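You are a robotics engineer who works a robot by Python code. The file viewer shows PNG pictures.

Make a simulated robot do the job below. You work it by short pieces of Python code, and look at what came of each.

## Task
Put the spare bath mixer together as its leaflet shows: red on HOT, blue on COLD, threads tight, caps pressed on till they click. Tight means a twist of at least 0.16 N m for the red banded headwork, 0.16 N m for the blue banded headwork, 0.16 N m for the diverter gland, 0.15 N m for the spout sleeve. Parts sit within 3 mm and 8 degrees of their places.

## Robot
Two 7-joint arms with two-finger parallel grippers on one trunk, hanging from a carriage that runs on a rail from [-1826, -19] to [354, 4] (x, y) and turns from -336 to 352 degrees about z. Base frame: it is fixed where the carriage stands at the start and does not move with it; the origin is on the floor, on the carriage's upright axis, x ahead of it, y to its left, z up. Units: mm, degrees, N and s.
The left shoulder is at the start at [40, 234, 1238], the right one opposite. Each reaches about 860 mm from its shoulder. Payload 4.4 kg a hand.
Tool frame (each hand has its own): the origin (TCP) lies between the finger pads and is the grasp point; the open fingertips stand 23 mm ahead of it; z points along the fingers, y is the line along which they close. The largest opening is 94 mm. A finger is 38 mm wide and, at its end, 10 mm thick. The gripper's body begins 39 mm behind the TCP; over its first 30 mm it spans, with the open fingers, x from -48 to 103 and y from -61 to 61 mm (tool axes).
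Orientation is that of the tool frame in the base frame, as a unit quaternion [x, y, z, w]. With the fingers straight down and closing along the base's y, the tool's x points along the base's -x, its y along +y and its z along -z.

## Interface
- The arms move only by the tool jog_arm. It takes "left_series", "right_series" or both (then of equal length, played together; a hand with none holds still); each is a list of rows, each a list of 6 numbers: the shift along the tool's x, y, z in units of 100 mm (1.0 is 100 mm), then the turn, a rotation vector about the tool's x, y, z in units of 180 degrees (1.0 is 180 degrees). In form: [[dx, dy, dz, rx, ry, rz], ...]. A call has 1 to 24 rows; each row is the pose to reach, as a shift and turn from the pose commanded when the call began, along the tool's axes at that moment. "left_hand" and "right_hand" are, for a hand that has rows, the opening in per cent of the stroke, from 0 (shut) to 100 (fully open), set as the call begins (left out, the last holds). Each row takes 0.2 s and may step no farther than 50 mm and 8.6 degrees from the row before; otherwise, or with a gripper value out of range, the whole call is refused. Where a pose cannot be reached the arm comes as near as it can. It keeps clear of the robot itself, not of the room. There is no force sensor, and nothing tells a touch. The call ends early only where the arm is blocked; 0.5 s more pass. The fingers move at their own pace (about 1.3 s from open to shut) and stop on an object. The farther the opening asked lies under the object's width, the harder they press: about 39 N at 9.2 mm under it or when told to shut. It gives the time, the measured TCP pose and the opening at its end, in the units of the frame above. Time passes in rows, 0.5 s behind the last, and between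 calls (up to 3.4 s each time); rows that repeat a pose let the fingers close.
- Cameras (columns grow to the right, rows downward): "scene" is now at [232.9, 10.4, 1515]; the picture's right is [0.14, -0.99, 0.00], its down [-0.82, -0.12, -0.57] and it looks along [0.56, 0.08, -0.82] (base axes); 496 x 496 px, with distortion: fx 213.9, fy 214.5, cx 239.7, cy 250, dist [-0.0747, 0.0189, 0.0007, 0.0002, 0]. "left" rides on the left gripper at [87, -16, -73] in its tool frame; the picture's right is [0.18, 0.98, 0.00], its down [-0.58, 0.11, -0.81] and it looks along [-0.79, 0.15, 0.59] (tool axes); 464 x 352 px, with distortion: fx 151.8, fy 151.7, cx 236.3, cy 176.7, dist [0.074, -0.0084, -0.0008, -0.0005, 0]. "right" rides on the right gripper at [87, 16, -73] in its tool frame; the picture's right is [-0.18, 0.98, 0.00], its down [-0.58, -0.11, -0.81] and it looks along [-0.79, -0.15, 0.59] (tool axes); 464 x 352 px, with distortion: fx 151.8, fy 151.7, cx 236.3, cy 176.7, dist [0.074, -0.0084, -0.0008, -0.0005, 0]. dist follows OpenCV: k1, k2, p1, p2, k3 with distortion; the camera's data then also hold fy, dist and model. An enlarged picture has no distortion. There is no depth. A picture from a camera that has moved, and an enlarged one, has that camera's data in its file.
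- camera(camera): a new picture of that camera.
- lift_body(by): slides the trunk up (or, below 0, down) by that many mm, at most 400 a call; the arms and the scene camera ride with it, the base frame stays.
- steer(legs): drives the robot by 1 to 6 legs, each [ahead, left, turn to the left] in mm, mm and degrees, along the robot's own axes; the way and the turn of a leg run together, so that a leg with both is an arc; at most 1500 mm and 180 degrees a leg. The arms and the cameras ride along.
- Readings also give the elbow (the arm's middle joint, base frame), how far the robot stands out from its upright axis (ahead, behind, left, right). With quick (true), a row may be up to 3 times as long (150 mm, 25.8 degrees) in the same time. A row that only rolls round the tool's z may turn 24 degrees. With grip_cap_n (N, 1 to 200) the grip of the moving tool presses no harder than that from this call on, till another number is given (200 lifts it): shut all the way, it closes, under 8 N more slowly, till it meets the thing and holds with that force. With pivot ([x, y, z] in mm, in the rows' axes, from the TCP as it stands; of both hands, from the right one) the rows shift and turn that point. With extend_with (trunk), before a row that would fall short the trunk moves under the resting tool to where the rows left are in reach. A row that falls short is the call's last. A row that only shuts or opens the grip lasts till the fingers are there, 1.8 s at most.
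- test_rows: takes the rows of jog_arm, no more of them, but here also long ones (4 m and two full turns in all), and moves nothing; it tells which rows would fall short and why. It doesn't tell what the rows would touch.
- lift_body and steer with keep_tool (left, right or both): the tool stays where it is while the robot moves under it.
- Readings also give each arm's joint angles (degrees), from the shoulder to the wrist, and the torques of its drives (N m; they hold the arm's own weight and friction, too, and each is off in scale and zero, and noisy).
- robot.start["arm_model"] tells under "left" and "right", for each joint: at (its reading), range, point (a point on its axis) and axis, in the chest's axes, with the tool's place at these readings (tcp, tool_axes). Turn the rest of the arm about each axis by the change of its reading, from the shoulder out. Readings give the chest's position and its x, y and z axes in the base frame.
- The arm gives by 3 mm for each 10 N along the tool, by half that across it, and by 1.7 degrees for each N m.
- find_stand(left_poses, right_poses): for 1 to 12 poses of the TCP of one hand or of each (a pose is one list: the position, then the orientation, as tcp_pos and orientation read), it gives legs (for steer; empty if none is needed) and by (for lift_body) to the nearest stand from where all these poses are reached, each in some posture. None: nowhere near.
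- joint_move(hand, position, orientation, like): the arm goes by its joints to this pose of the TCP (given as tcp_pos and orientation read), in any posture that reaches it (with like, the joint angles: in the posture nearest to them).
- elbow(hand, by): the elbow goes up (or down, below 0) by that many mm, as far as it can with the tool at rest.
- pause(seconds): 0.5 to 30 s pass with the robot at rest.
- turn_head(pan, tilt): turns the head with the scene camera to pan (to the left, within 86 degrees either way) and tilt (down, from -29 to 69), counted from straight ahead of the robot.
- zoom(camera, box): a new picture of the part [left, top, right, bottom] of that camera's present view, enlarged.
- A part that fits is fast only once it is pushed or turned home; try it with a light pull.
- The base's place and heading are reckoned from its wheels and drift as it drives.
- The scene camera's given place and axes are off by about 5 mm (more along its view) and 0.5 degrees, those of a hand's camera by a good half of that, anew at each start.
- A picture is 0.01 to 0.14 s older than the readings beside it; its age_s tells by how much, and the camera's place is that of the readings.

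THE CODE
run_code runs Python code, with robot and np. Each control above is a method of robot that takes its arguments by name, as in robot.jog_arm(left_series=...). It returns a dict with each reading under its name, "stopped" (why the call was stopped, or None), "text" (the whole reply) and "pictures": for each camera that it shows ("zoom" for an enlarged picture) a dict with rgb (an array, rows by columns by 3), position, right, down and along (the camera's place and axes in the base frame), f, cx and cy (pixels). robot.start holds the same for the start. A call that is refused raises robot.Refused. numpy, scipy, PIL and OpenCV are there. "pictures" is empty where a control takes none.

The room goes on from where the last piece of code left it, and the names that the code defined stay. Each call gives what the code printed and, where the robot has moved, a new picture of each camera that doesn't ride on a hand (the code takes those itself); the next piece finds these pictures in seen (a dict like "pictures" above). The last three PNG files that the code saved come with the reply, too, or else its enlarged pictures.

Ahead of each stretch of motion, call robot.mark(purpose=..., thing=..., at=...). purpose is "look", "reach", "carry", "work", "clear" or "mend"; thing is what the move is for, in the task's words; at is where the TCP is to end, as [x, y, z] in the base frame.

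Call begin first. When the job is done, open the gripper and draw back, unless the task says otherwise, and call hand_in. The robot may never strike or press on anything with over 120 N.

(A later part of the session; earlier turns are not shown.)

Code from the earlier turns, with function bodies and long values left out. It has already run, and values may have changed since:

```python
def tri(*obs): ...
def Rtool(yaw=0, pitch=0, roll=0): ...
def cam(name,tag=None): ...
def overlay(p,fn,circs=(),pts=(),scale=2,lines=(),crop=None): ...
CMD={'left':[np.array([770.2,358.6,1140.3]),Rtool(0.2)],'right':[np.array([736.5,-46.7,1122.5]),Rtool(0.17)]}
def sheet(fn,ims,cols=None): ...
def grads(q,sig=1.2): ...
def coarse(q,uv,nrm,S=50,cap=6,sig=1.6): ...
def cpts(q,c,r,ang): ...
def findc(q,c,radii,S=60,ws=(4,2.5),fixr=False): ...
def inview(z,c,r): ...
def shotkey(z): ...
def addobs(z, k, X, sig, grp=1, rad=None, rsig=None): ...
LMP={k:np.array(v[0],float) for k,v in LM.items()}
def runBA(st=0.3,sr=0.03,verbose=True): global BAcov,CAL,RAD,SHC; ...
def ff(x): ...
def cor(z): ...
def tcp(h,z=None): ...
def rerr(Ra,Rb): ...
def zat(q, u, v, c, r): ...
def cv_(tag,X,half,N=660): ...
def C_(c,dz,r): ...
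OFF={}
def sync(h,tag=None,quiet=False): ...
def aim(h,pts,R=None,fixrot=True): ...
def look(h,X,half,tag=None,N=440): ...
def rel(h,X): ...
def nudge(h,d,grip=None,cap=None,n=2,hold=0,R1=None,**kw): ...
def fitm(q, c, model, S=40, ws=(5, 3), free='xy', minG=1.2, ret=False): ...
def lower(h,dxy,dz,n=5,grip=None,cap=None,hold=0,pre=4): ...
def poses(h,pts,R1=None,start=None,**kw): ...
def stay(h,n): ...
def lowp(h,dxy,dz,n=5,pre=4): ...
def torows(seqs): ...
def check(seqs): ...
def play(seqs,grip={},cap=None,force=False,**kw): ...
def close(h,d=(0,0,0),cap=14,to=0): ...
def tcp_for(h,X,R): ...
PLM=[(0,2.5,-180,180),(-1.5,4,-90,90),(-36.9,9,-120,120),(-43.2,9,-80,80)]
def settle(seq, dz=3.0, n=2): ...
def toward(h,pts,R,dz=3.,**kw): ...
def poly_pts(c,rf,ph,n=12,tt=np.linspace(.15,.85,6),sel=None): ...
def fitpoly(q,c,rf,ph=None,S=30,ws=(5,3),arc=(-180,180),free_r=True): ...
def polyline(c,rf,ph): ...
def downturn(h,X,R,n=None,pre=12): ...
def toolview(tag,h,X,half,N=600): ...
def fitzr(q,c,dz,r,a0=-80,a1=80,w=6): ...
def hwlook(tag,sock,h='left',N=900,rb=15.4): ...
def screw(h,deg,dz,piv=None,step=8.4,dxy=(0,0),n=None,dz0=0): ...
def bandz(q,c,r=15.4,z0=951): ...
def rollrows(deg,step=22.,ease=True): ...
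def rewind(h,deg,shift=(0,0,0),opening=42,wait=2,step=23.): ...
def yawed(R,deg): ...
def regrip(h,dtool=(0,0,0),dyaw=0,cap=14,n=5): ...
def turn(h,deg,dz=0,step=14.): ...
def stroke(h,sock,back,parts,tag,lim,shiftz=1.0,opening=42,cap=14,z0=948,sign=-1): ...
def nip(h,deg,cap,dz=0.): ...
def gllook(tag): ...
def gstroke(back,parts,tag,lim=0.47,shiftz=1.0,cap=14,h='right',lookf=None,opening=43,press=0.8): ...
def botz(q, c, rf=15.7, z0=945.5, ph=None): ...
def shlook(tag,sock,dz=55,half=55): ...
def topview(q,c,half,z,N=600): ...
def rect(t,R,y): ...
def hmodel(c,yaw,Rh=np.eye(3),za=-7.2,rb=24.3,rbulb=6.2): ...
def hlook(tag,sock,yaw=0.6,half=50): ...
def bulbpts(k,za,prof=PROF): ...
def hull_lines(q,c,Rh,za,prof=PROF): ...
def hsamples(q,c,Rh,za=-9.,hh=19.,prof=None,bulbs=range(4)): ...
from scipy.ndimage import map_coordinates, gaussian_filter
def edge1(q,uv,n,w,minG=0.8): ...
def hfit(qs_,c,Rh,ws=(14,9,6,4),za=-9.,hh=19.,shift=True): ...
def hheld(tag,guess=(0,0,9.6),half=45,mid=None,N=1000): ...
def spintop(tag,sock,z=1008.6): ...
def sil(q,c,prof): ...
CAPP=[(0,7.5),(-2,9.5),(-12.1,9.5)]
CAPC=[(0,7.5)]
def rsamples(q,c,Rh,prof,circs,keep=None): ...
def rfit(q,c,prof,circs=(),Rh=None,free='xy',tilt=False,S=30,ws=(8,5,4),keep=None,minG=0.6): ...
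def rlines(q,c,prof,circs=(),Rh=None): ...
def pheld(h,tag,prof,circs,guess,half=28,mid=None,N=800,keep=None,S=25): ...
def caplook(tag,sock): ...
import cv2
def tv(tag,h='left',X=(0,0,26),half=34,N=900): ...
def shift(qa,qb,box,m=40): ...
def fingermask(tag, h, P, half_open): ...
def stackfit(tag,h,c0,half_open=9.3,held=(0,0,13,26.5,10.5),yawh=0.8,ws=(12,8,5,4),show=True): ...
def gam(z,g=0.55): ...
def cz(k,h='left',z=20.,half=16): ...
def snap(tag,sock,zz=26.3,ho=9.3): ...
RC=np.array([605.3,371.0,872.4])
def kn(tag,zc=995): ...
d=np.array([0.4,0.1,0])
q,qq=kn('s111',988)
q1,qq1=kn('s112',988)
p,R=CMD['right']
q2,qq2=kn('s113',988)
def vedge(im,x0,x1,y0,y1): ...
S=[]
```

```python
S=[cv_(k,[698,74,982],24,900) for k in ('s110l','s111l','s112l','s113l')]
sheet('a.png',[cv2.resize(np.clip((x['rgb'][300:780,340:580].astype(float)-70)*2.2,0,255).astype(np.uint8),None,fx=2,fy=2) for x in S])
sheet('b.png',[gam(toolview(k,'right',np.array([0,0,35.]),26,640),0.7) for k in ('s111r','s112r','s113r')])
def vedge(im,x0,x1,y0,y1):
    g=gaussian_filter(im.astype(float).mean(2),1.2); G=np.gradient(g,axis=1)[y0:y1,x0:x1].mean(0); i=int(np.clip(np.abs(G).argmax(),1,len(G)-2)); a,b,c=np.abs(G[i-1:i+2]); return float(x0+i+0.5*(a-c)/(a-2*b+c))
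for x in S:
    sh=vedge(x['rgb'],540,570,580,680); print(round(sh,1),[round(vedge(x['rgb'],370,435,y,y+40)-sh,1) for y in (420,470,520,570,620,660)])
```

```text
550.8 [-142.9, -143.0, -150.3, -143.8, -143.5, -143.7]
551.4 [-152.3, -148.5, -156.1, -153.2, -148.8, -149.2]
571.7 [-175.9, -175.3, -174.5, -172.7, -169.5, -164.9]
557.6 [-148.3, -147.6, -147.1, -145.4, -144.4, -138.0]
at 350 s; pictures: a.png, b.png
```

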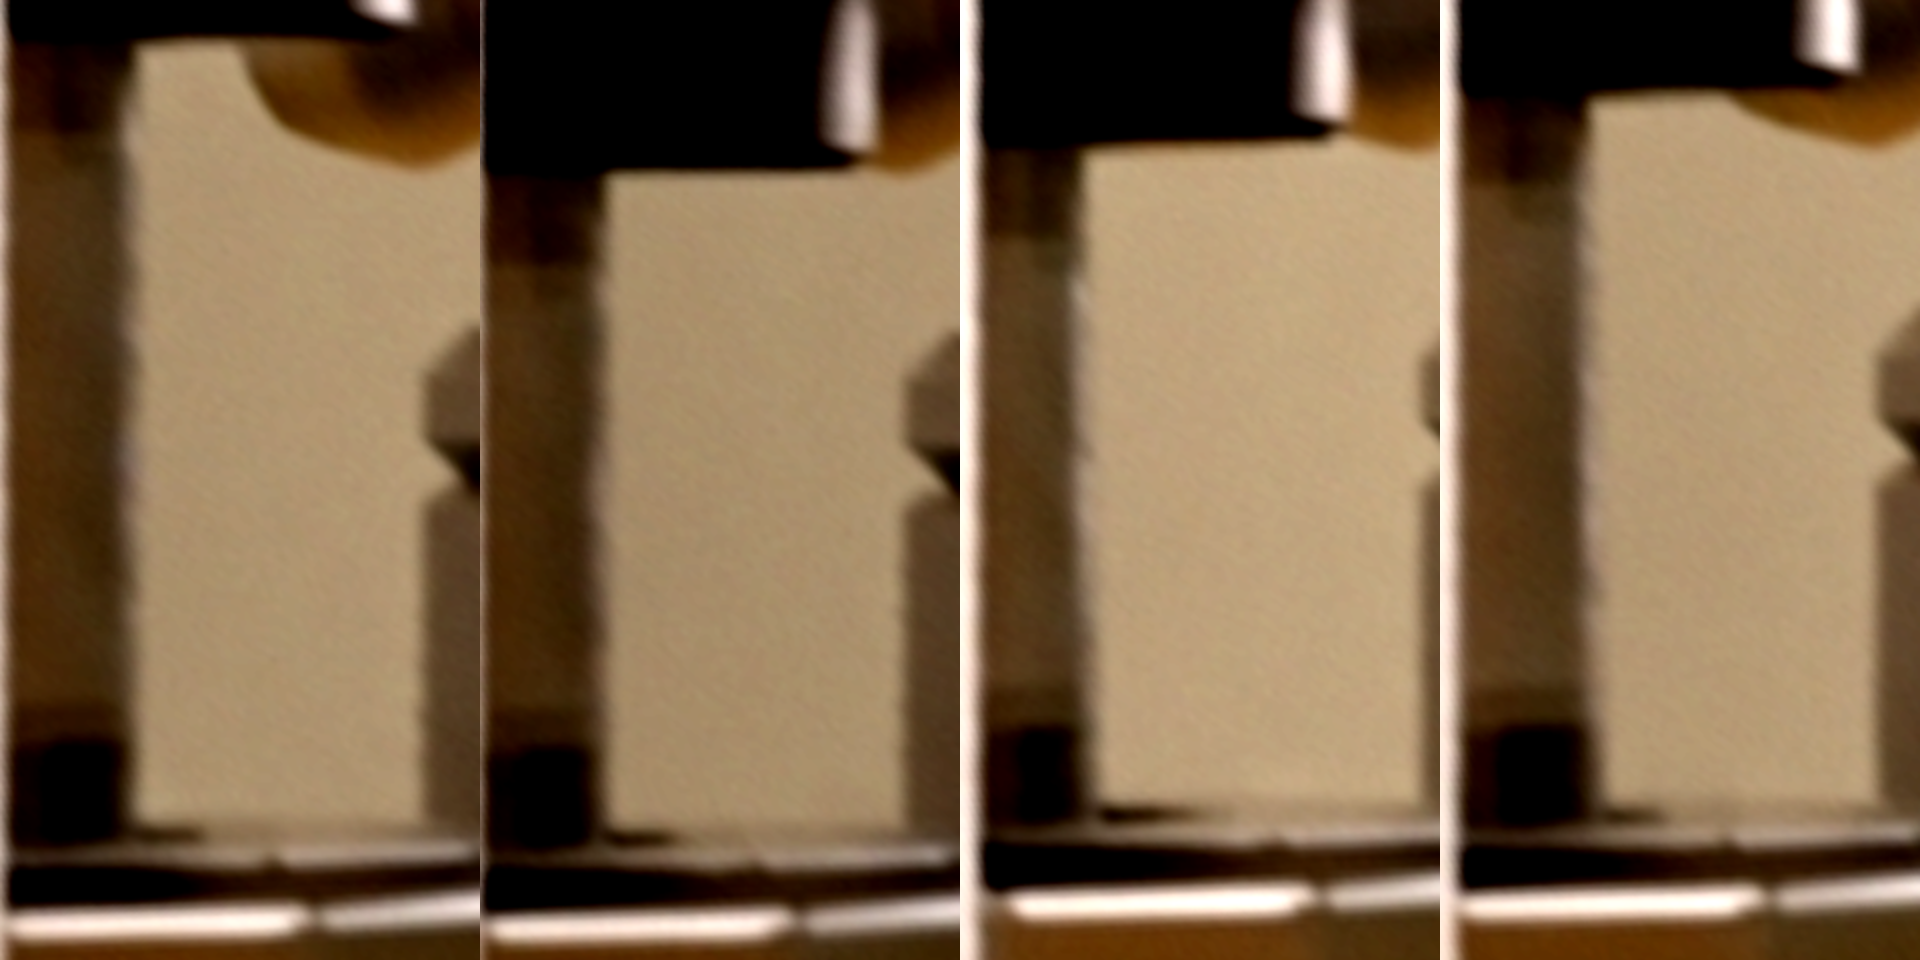

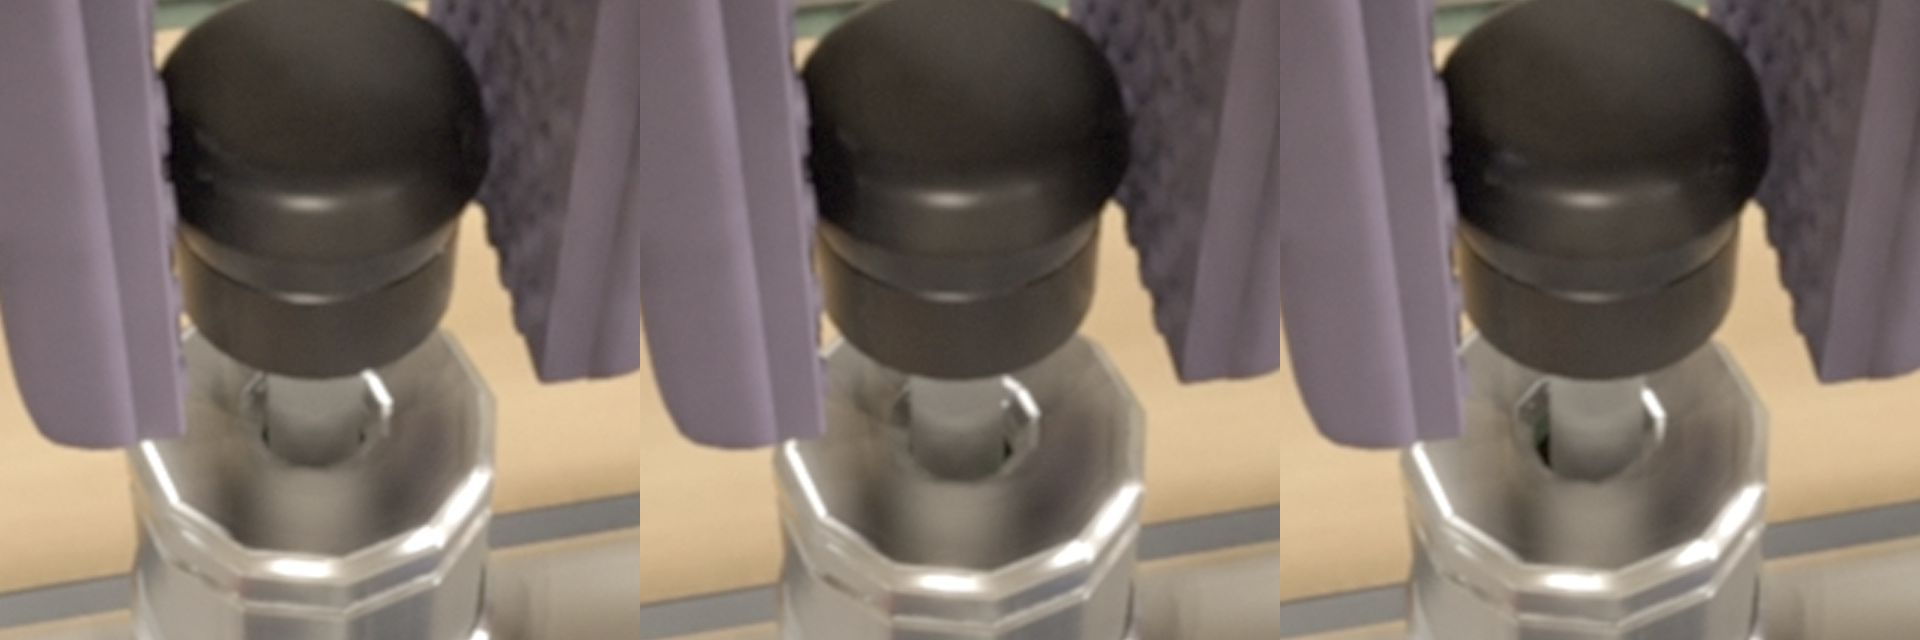

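```python
p,R=CMD['right']
play({'right':[(p+[0,0.3,z],R) for z in (1.5,3.0)]})
q3,qq3=kn('s114',988)
sheet('a.png',[gam(x,0.7)[100:800,320:760] for x in (qq2,qq3)]+[gam(toolview('s114r','right',np.array([0,0,35.]),26,640),0.7)])
x=qq3; sh=vedge(x['rgb'],535,580,580,680); print(round(sh,1),[round(vedge(x['rgb'],370,435,y,y+40)-sh,1) for y in (420,470,520,570,620,660)])
```

```text
right t 351.1 cmd [ 703.7   76.3 1020. ] read-cmd [-0.   0.7  0.4] rot [-0.23 -0.   -0.11] grip 23.1 
    q [63.9, 7.4, -83.6, 99.3, 64.8, -96.7, 89.2] tq [20.94, -1.42, 8.61, 2.36, 0.18, 0.23, 0.12]
right true [ 703.25   75.91 1020.24] off [-0.46 -0.41  0.24] rot [-0.12  0.17 -0.13] tilt [-0.12  0.17 -0.13]
557.6 [-138.8, -141.4, -142.6, -137.0, -136.3, -136.2]
at 351 s; pictures: scene, a.png
```

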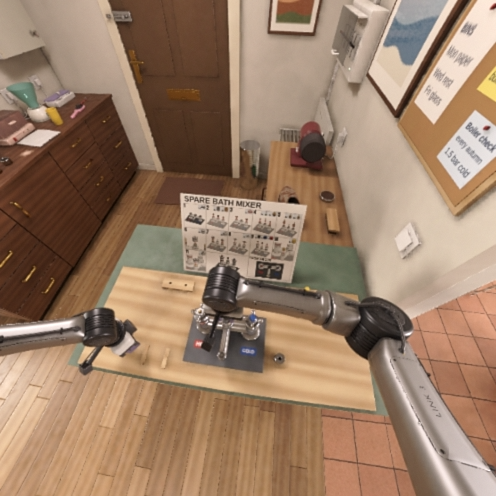

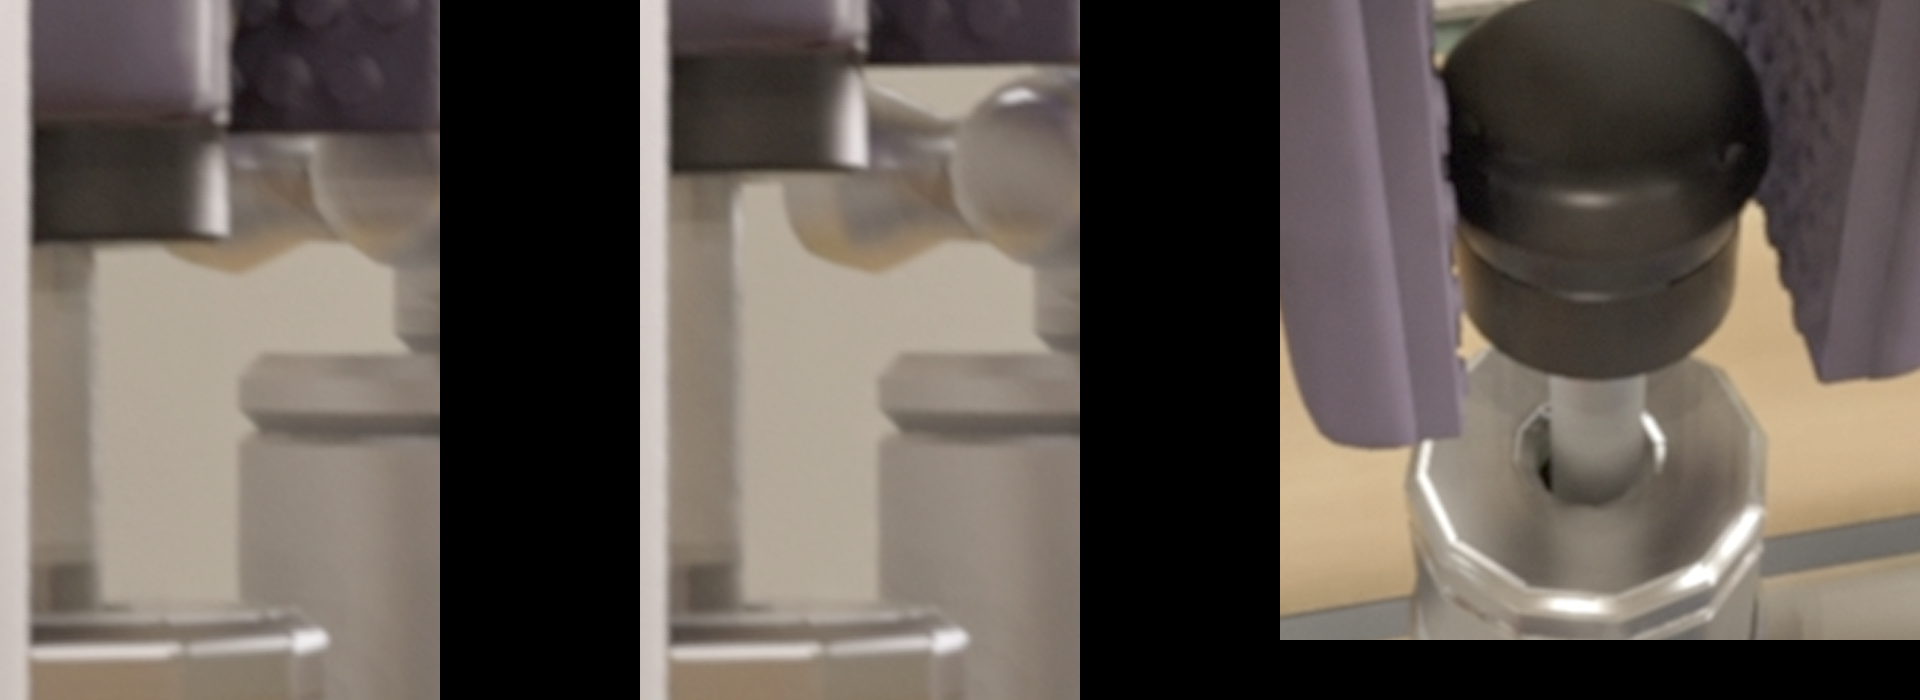

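```python
p,R=CMD['right']
robot.mark(purpose='work',thing='black knob (light pull, lift clear)',at=[703.3,76.0,1028.0])
play({'right':[(p,R)]*2+[(p+[0,0,z],R) for z in (2,4,6,8)]},grip={'right':0},cap=2)
q4,qq4=kn('s115',998)
sheet('a.png',[gam(qq4,0.7)[:,320:760],gam(toolview('s115r','right',np.array([0,0,35.]),26,640),0.7)])
```

```text
right t 352.7 cmd [ 703.7   76.3 1028. ] read-cmd [-0.4  1.2 -0.2] rot [-0.23 -0.   -0.11] grip 25.0 
    q [64.4, 7.3, -83.0, 99.7, 65.4, -97.4, 89.6] tq [21.58, -1.03, 9.06, 2.11, 0.28, 0.09, 0.27]
right true [ 702.49   75.79 1026.52] off [-1.23 -0.53 -1.48] rot [-0.09 -0.02 -0.17] tilt [-0.09 -0.02 -0.17]
at 353 s; pictures: scene, a.png
```

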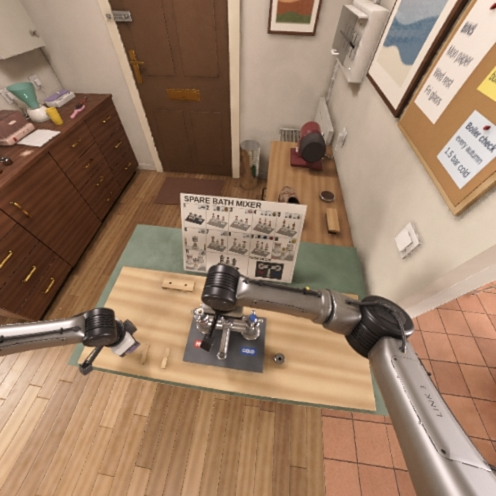

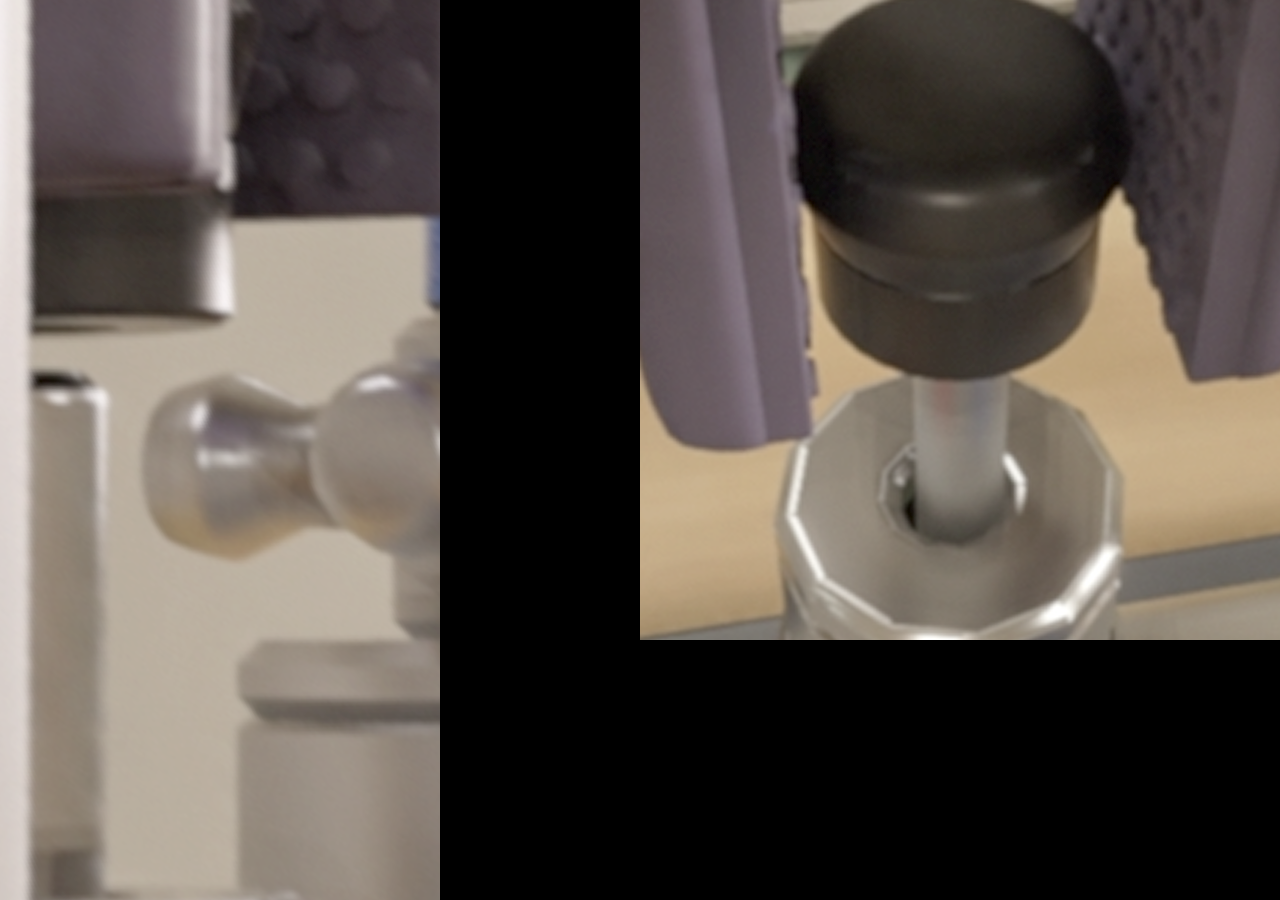

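```python
p,R=CMD['right']
robot.mark(purpose='work',thing='black knob (press home again)',at=[702.9,76.4,1014.3])
rows=[((0,0),1031),((0,0),1033),((0,0.1),1031),((0,0.1),1027),((0,0.1),1023),((0.1,0.2),1019),((0.2,0.3),1015.5),((0.1,0.2),1013)]
play({'right':[(np.r_[p[:2]+d,z],R) for d,z in rows]},grip={'right':0},cap=39)
qa,qqa=kn('s116',988)
rows=[((-0.1,0),1009.5),((-0.4,-0.4),1006),((-0.7,-0.7),1003),((-0.8,-0.9),1001.3)]
play({'right':[(np.r_[p[:2]+d,z],R) for d,z in rows]})
qb,qqb=kn('s117',988)
sheet('a.png',[gam(x,0.7)[100:800,320:760] for x in (qqa,qqb)]); sheet('b.png',[gam(toolview(k,'right',np.array([0,0,30.]),26,640),0.7) for k in ('s116r','s117r')])
```

```text
right t 354.5 cmd [ 703.8   76.5 1013. ] read-cmd [-0.5  0.6  2. ] rot [-0.23 -0.11 -0.11] grip 23.8 
    q [63.4, 7.3, -83.8, 98.9, 64.2, -96.4, 89.0] tq [18.83, -0.95, 6.83, 1.13, 0.15, 0.4, 0.14]
right true [ 702.76   75.88 1014.54] off [-1.05 -0.65  1.54] rot [-0.14 -0.09 -0.21] tilt [-0.14 -0.09 -0.21]
right t 355.5 cmd [ 702.9   75.4 1001.3] read-cmd [ 0.8  1.9 13.3] rot [ 0.   -0.23  0.11] grip 23.9 
    q [63.2, 7.4, -83.7, 99.0, 63.9, -96.3, 88.8] tq [9.28, 2.86, -1.43, -2.76, -0.26, 0.71, 0.16]
right true [ 704.66   76.24 1014.87] off [ 1.75  0.81 13.57] rot [ 0.02 -0.28 -0.04] tilt [ 0.02 -0.28 -0.04]
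at 356 s; pictures: scene, a.png, b.png
```

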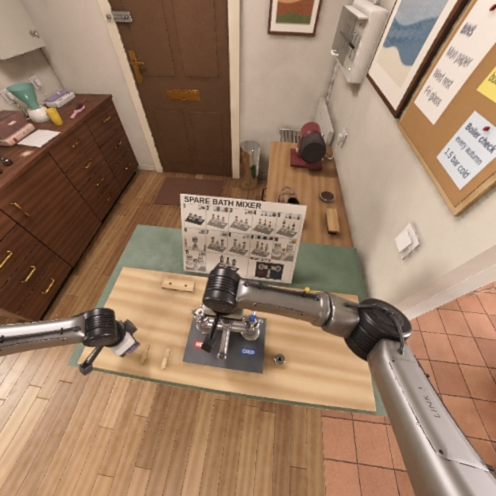

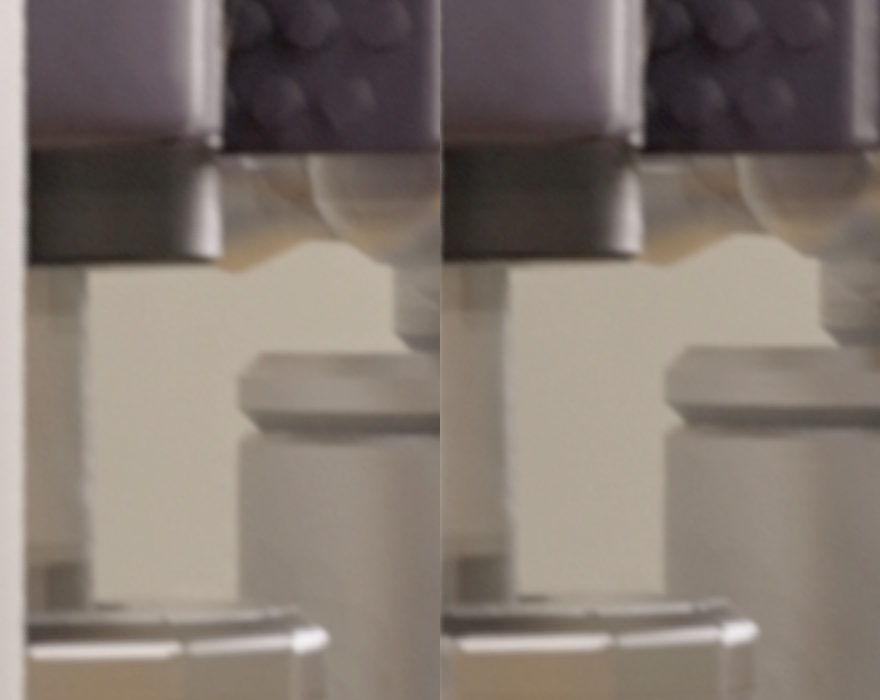

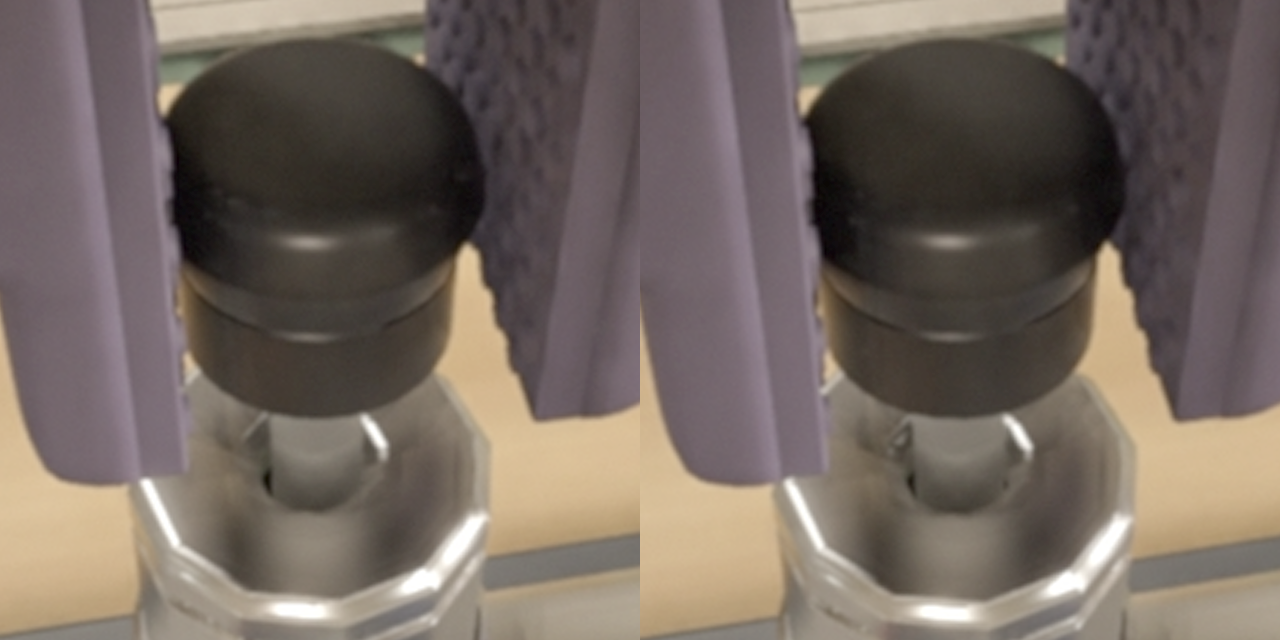

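```python
p,R=CMD['right']
robot.mark(purpose='work',thing='black knob (light pull)',at=[702.9,76.4,1021.5])
play({'right':[(np.r_[p[:2]+d,z],R) for d,z in (((0.3,0.4),1006),((0.6,0.9),1011),((0.8,1.3),1014.5))]})
p,R=CMD['right']
play({'right':[(p,R)]*2+[(p+[0,0,z],R) for z in (1.5,3,4.5,6,7.5)]},grip={'right':0},cap=1.5)
qc_,qqc=kn('s118',988)
sheet('a.png',[gam(x,0.7)[100:800,320:760] for x in (qqb,qqc)]); sheet('b.png',[gam(toolview(k,'right',np.array([0,0,30.]),26,640),0.7) for k in ('s117r','s118r')])
```

```text
right t 356.3 cmd [ 703.7   76.7 1014.5] read-cmd [-0.4  0.8  0.5] rot [ 0.   -0.23  0.  ] grip 23.8 
    q [63.9, 7.4, -84.3, 98.9, 64.4, -95.9, 89.2] tq [20.1, -1.34, 7.93, 2.47, 0.54, 0.02, 0.21]
right t 358.0 cmd [ 703.7   76.7 1022. ] read-cmd [ 0.4  1.  -0.6] rot [ 0.   -0.   -0.23] grip 25.3 
    q [64.1, 7.3, -83.8, 99.2, 65.1, -96.3, 89.3] tq [23.06, -1.8, 10.14, 2.48, 0.24, 0.13, 0.2]
right true [ 702.49   76.26 1019.63] off [-1.22 -0.47 -2.37] rot [ 0.04  0.21 -0.18] tilt [ 0.04  0.21 -0.18]
at 358 s; pictures: scene, a.png, b.png
```

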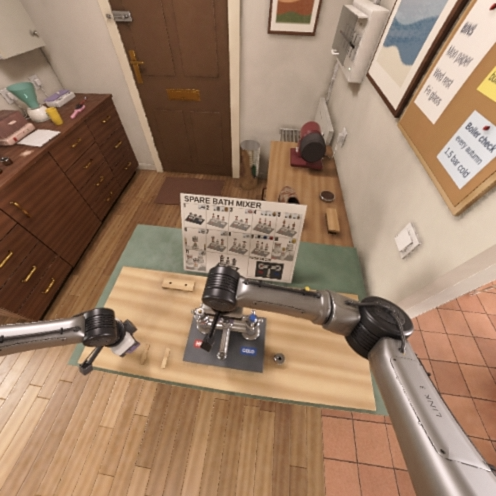

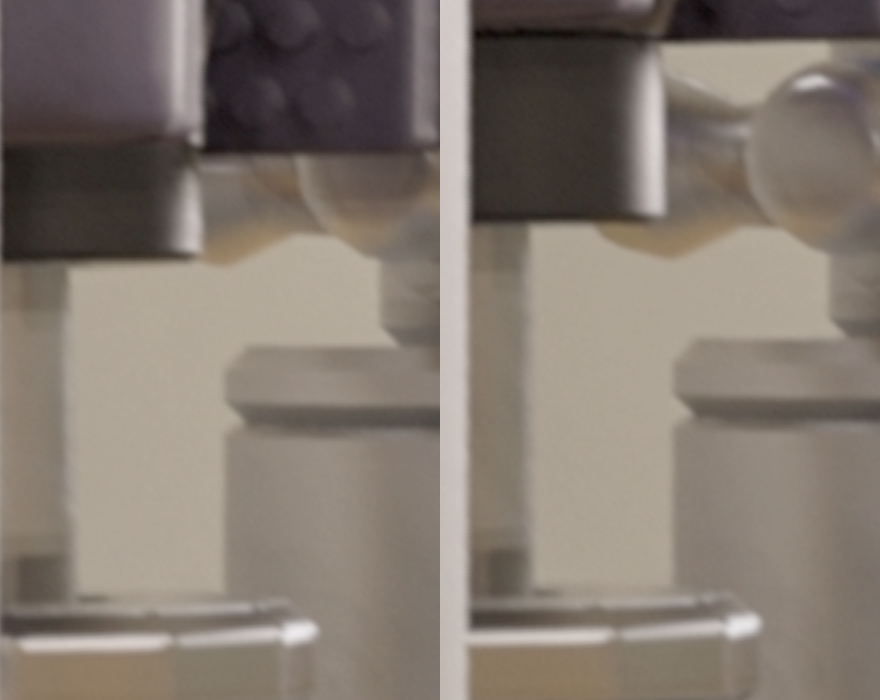

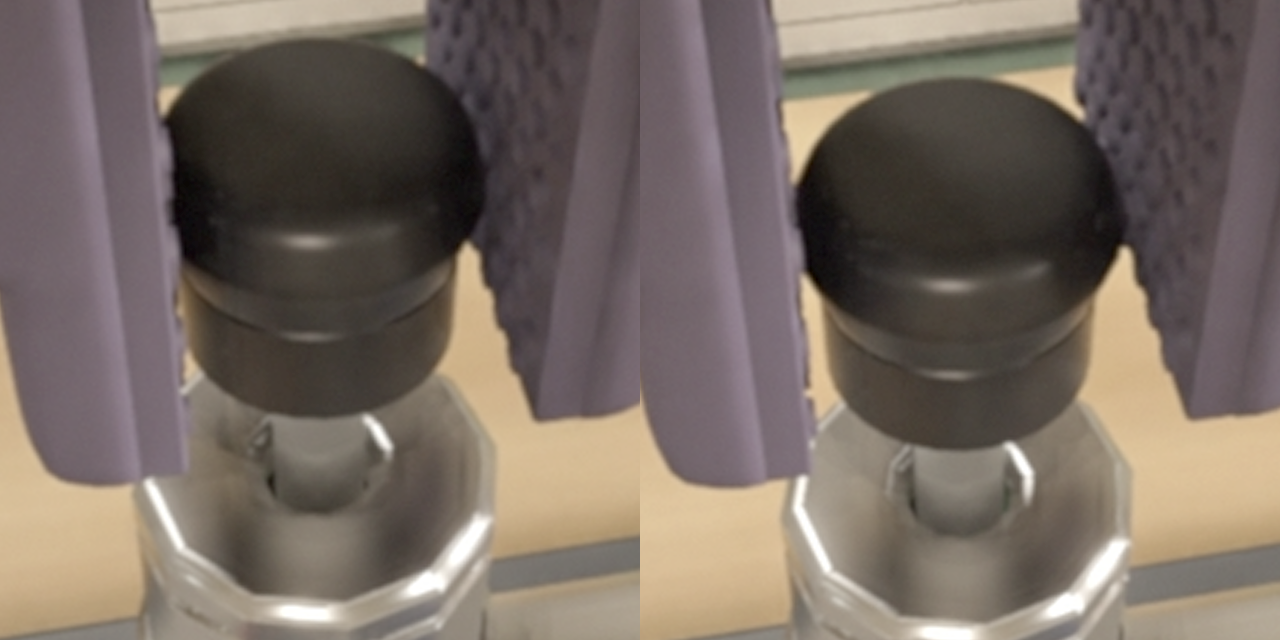

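```python
p0,R0=CMD['right']
robot.mark(purpose='clear',thing='black knob on the plunger rod',at=[703.7,76.7,1052.0])
a=[(p0+[0,0,-1.5],R0)]*3
s1=poses('right',[p0+[0,0,30]],start=a[-1],n=2)
play({'right':a+s1},grip={'right':36},cap=14)
qd,qqd=kn('s119',988)
sheet('a.png',[gam(x,0.7)[100:800,320:760] for x in (qqb,qqd)]+[cv2.resize(gam(qd,0.7),(700,700))])
sync('right'); qs=look('right',[607,76,935],25,'s119r_sp',700); sheet('b.png',[qs])
```

```text
right t 359.5 cmd [ 703.7   76.7 1052. ] read-cmd [-2.   0.1  0.1] rot [ 0.   -0.   -0.34] grip 36.1 
    q [66.2, 7.2, -81.4, 101.1, 67.7, -99.3, 90.6] tq [21.7, -1.34, 8.58, 1.81, 0.3, 0.11, 0.18]
right true [ 702.32   75.91 1052.02] off [-1.4  -0.82  0.02] rot [-0.02  0.1  -0.23] tilt [-0.02  0.1  -0.23]
right true [ 702.32   75.91 1052.02] off [-1.4  -0.82  0.02] rot [-0.02  0.1  -0.23] tilt [-0.02  0.1  -0.23]
at 359 s; pictures: scene, b.png
```

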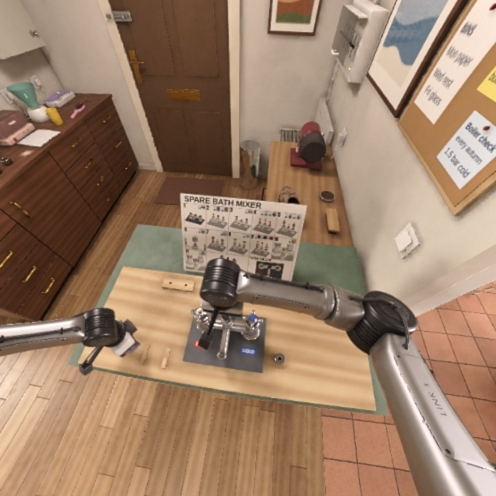

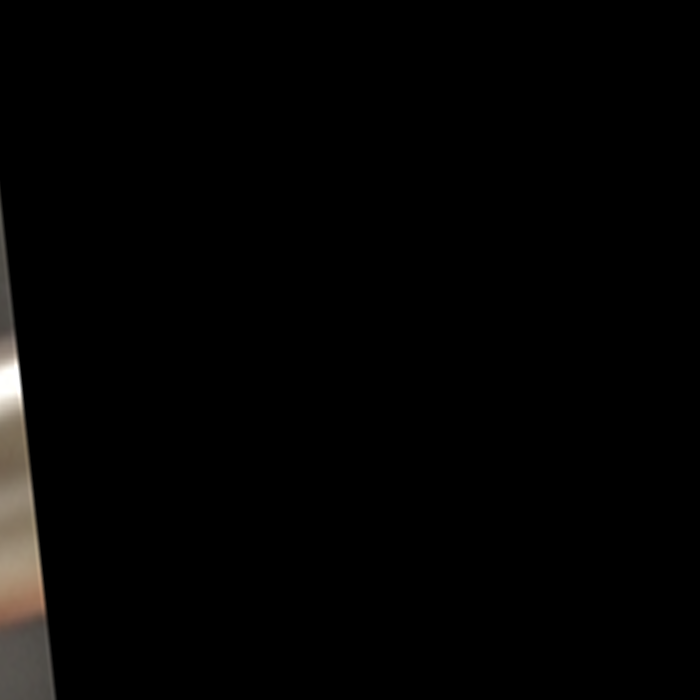

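```python
sheet('a.png',[np.hstack([gam(x,0.7)[100:800,320:760] for x in (qqb,qqd)]),cv2.resize(gam(qd,0.7),(700,700))])
cam('left'); qs=look('left',[607,76,935],25,'s119l_sp',700); cam('scene'); qs2=look('scene',[607,76,935],25,'s119_sp',700); sheet('b.png',[qs,qs2])
```

```text
at 359 s; pictures: a.png, b.png
```

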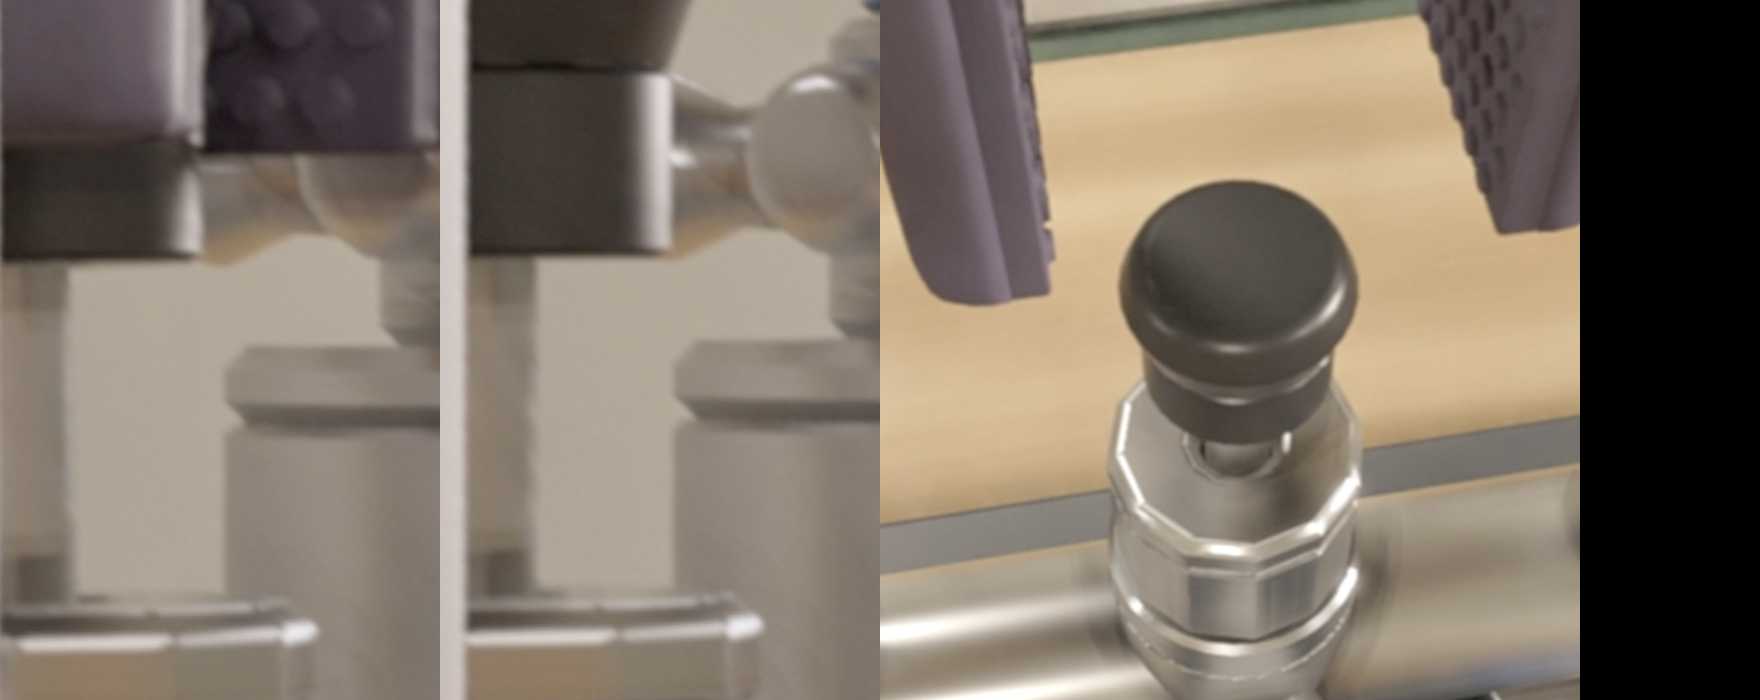

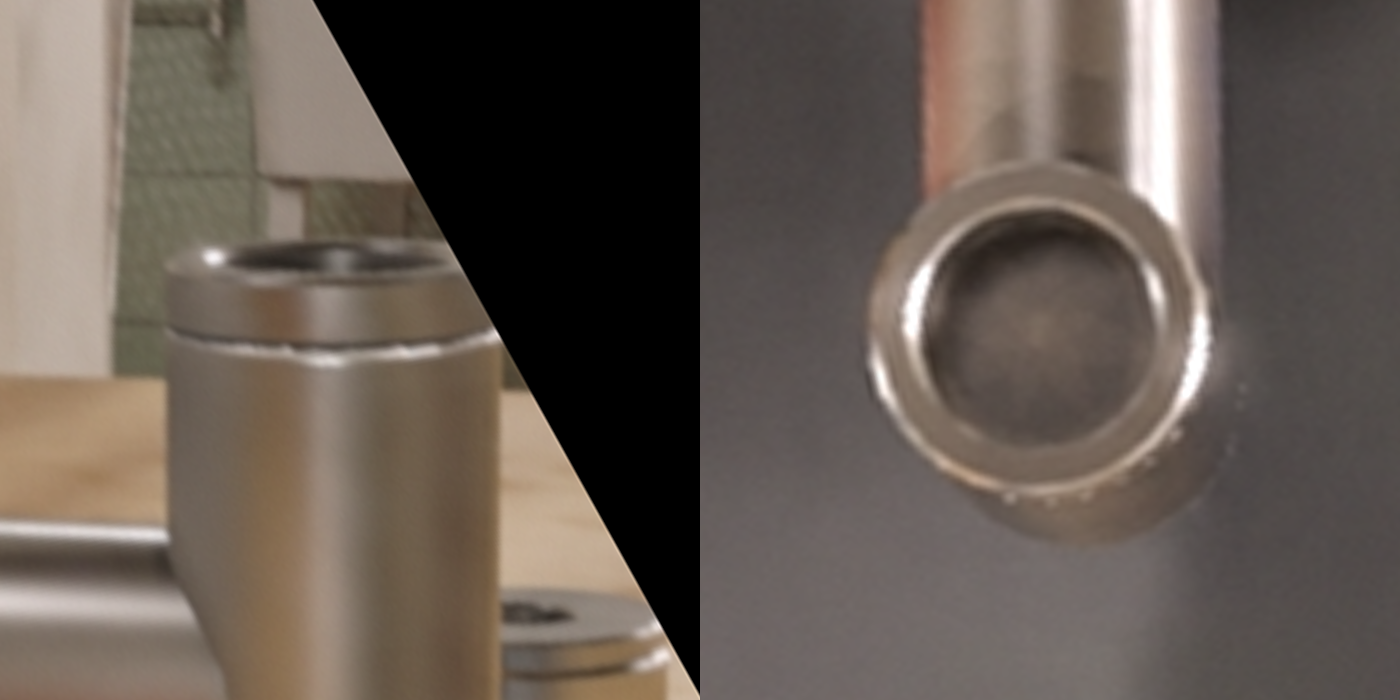

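```python
SP,e=tri((qs,335,259),(qs2,337,324)); print('spout',SP,e); LMP['spout']=SP
AE=np.array([880.3,-188.0,873.5])
sync('left'); ql=look('left',RC+[0,0,-4],28,'s119l_red',800); cr,_,e,n=rfit(ql,RC,CAPP,CAPC); tl,_=tcp('left'); print(cr,rel('left',cr))
OFF['right']=(np.array([-0.5,0.3,-0.5]),np.eye(3))
robot.mark(purpose='reach',thing='aerator (right) and red cap (left)',at=[880.3,-188.0,914.0])
sr=toward('right',[[712,62,1056],[790,-55,1040],[874,-178,960],[880.3,-188,914]],Rtool(0),blend=22,vmax=42)
sl=lowp('left',(cr-tl)[:2],886.3-tl[2],n=6,pre=9); sl=stay('left',len(sr)-len(sl))+sl
print([s[0].round(0) for s in sr])
play({'left':sl,'right':sr},grip={'right':30})
sync('left','s120_left'); sync('right','s120_right')
ql=look('left',RC+[0,0,-4],28,'s120l_red',800); cr,_,e,n=rfit(ql,cr,CAPP,CAPC); print(cr,e,n,rel('left',cr))
qr=look('right',AE+[0,0,-5],25,'s120r_aer',800)
sheet('a.png',[overlay(ql,None,lines=rlines(ql,cr,CAPP,CAPC),scale=1),qr])
```

```text
spout [608.    76.3  941.52] [0.01, 0.01]
left true [603.95 371.41 913.28] off [-1.35  1.91  1.28] rot [-0.07  0.09  0.24] tilt [ -0.09   0.06 -34.76]
[605.96 370.52 872.4 ] [-2.18  0.48 40.88]
[array([ 708.,   69., 1054.]), array([ 720.,   51., 1055.]), array([ 739.,   22., 1051.]), array([ 761.,  -11., 1047.]), array([ 783.,  -44., 1042.]), array([ 804.,  -74., 1028.]), array([ 823., -103., 1009.]), array([ 843., -132.,  990.]), array([ 863., -161.,  972.]), array([ 876., -181.,  947.]), array([ 880., -186.,  926.]), array([ 881., -188.,  918.]), array([ 881., -188.,  916.]), array([ 881., -188.,  914.])]
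left t 362.7 cmd [607.3 368.6 885. ] read-cmd [-0.7  1.5 -1.1] rot [-0.11  0.03  0.2 ] grip 31.8 
    q [66.9, 71.0, -115.3, 119.2, 55.3, -54.9, 26.2] tq [13.47, 6.5, 3.72, 5.3, -0.05, 0.03, 0.01]
right t 362.7 cmd [ 880.8 -188.3  914.5] read-cmd [-0.3  0.6 -0.2] rot [ 0.    0.   -0.23] grip 30.2 
    q [61.1, 29.1, -80.6, 72.7, 67.4, -77.8, 44.1] tq [23.9, 3.46, 8.09, 2.09, 0.23, 0.14, 0.27]
left true [607.1  371.21 885.19] off [-0.21  2.6   0.17] rot [-0.22 -0.06  0.17] tilt [ -0.19  -0.13 -34.83]
right true [ 879.62 -188.08  915.09] off [-1.18  0.22  0.59] rot [ 0.01  0.11 -0.17] tilt [ 0.01  0.11 -0.17]
[606.24 370.71 872.4 ] 1.03 234 [ 0.46 -0.87 12.79]
at 363 s; pictures: scene, a.png
```

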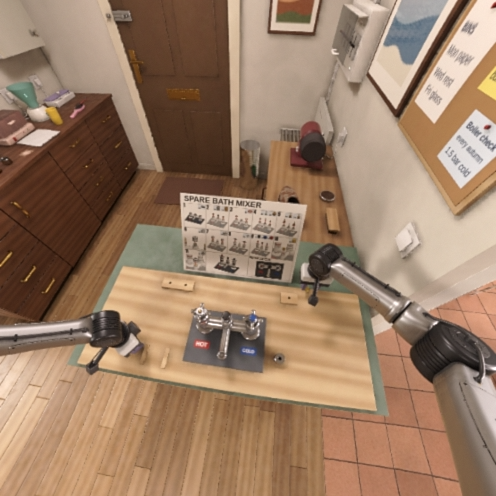

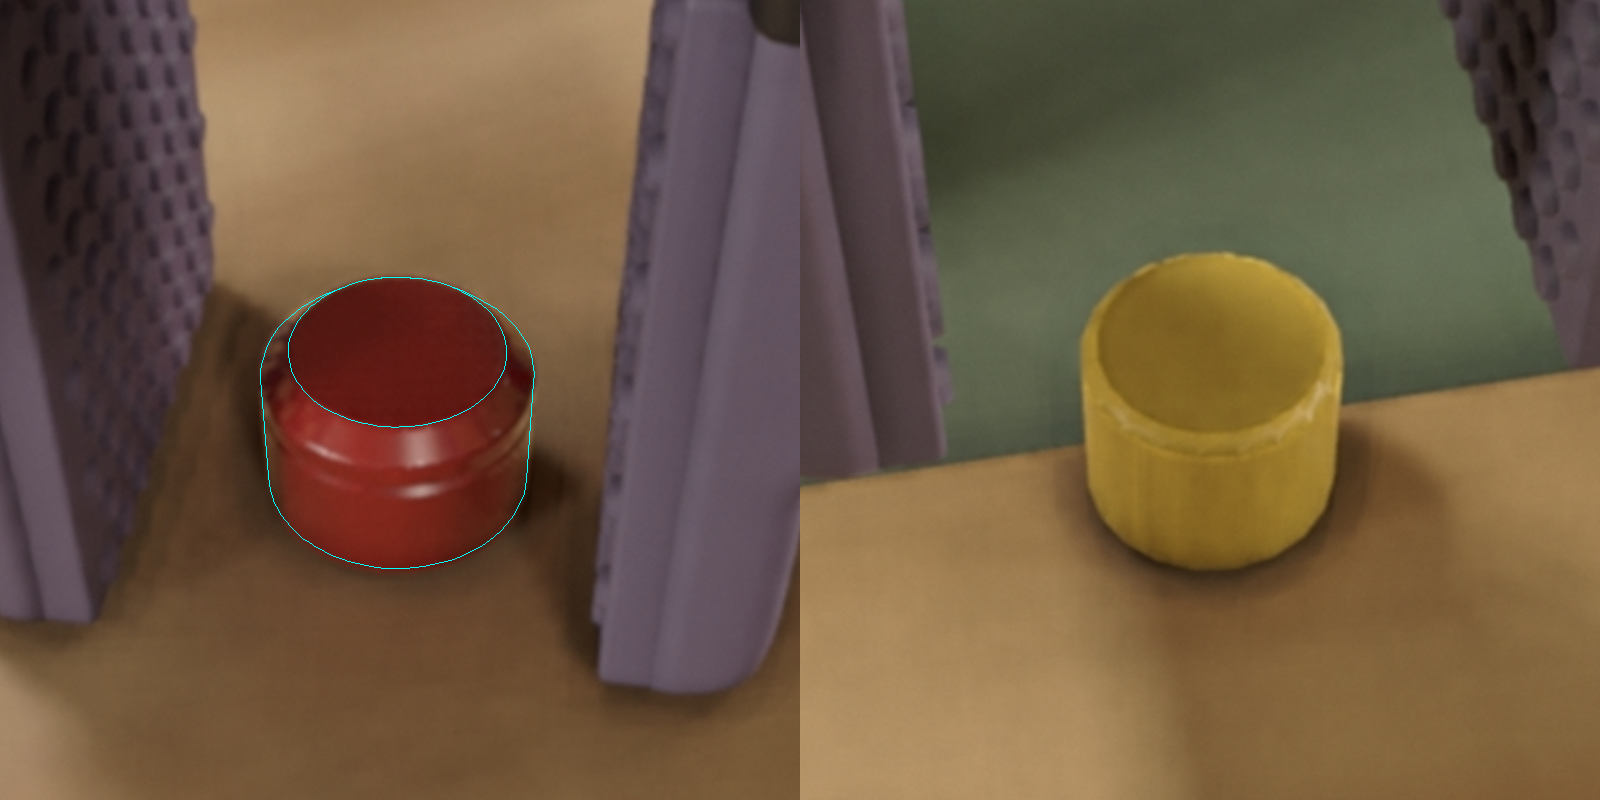

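```python
AP=[(0,7.0),(-1,8),(-13,8)]; AC=[(0,7.0)]
ca,_,e,n=rfit(qr,AE,AP,AC); print(ca,e,n,rel('right',ca),zat(qr,410,570,ca,8)); r_=rfit(qr,ca,AP,AC,free='xyz',S=0); print(r_[0],r_[2:])
tr,_=tcp('right'); pl,Rl=CMD['left']
sr=lowp('right',(ca-tr)[:2],889.6-tr[2],n=5,pre=9)
play({'left':[(pl+Rl@np.array([0.3,-0.7,-0.8]),Rl)]*5,'right':sr},grip={'left':0},cap=14)
ql,c,c2,Rh=pheld('left','s121l_red',CAPP,CAPC,(0.2,0,13.5)); iml=overlay(ql,None,lines=rlines(ql,c2,CAPP,CAPC,Rh),scale=1)
sync('right'); qr=look('right',AE+[0,0,-5],25,'s121r_aer',800); ca,_,e,n=rfit(qr,ca,AP,AC); print(ca,e,n,rel('right',ca)); r_=rfit(qr,ca,AP,AC,free='xyz',S=0); print(rel('right',r_[0]),r_[2:])
sheet('a.png',[iml,overlay(qr,None,lines=rlines(qr,ca,AP,AC),scale=1)])
```

```text
[ 880.82 -188.82  873.5 ] 0.51 260 [-1.28 -0.75 41.59] 860.3309830772141
[ 880.45 -188.75  874.02] (0.5, 262)
left t 364.2 cmd [606.7 368.2 885.8] read-cmd [-1.1  0.7 -0.9] rot [-0.11  0.03  0.2 ] grip 18.2 
    q [66.9, 71.2, -115.2, 119.5, 55.2, -55.0, 26.3] tq [13.58, 6.86, 3.74, 5.22, 0.0, 0.09, -0.14]
right t 364.2 cmd [ 882. -189.  889.] read-cmd [-0.1  1.4 -0.1] rot [ 0.    0.   -0.23] grip 30.2 
    q [59.2, 27.5, -80.8, 68.6, 66.4, -75.3, 42.3] tq [24.45, 4.09, 7.64, 2.51, 0.16, 0.09, 0.24]
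left true [605.38 370.22 885.55] off [-1.27  2.01 -0.27] rot [-0.05  0.1   0.16] tilt [ -0.08   0.08 -34.84]
 xy-fit [ 0.1   0.36 13.5 ] 0.93 217
 full [604.47 370.89 873.11] [ 1.12  0.05 12.44] axis in tool [0.014, 0.0, 1.0] 0.54 237
right true [ 880.73 -188.63  888.38] off [-1.27  0.41 -0.63] rot [ 0.05  0.17 -0.17] tilt [ 0.05  0.17 -0.17]
[ 879.95 -188.84  873.5 ] 0.97 260 [ 0.74 -0.22 14.88]
[ 0.46 -0.28 15.18] (0.75, 260)
at 364 s; pictures: scene, a.png
```

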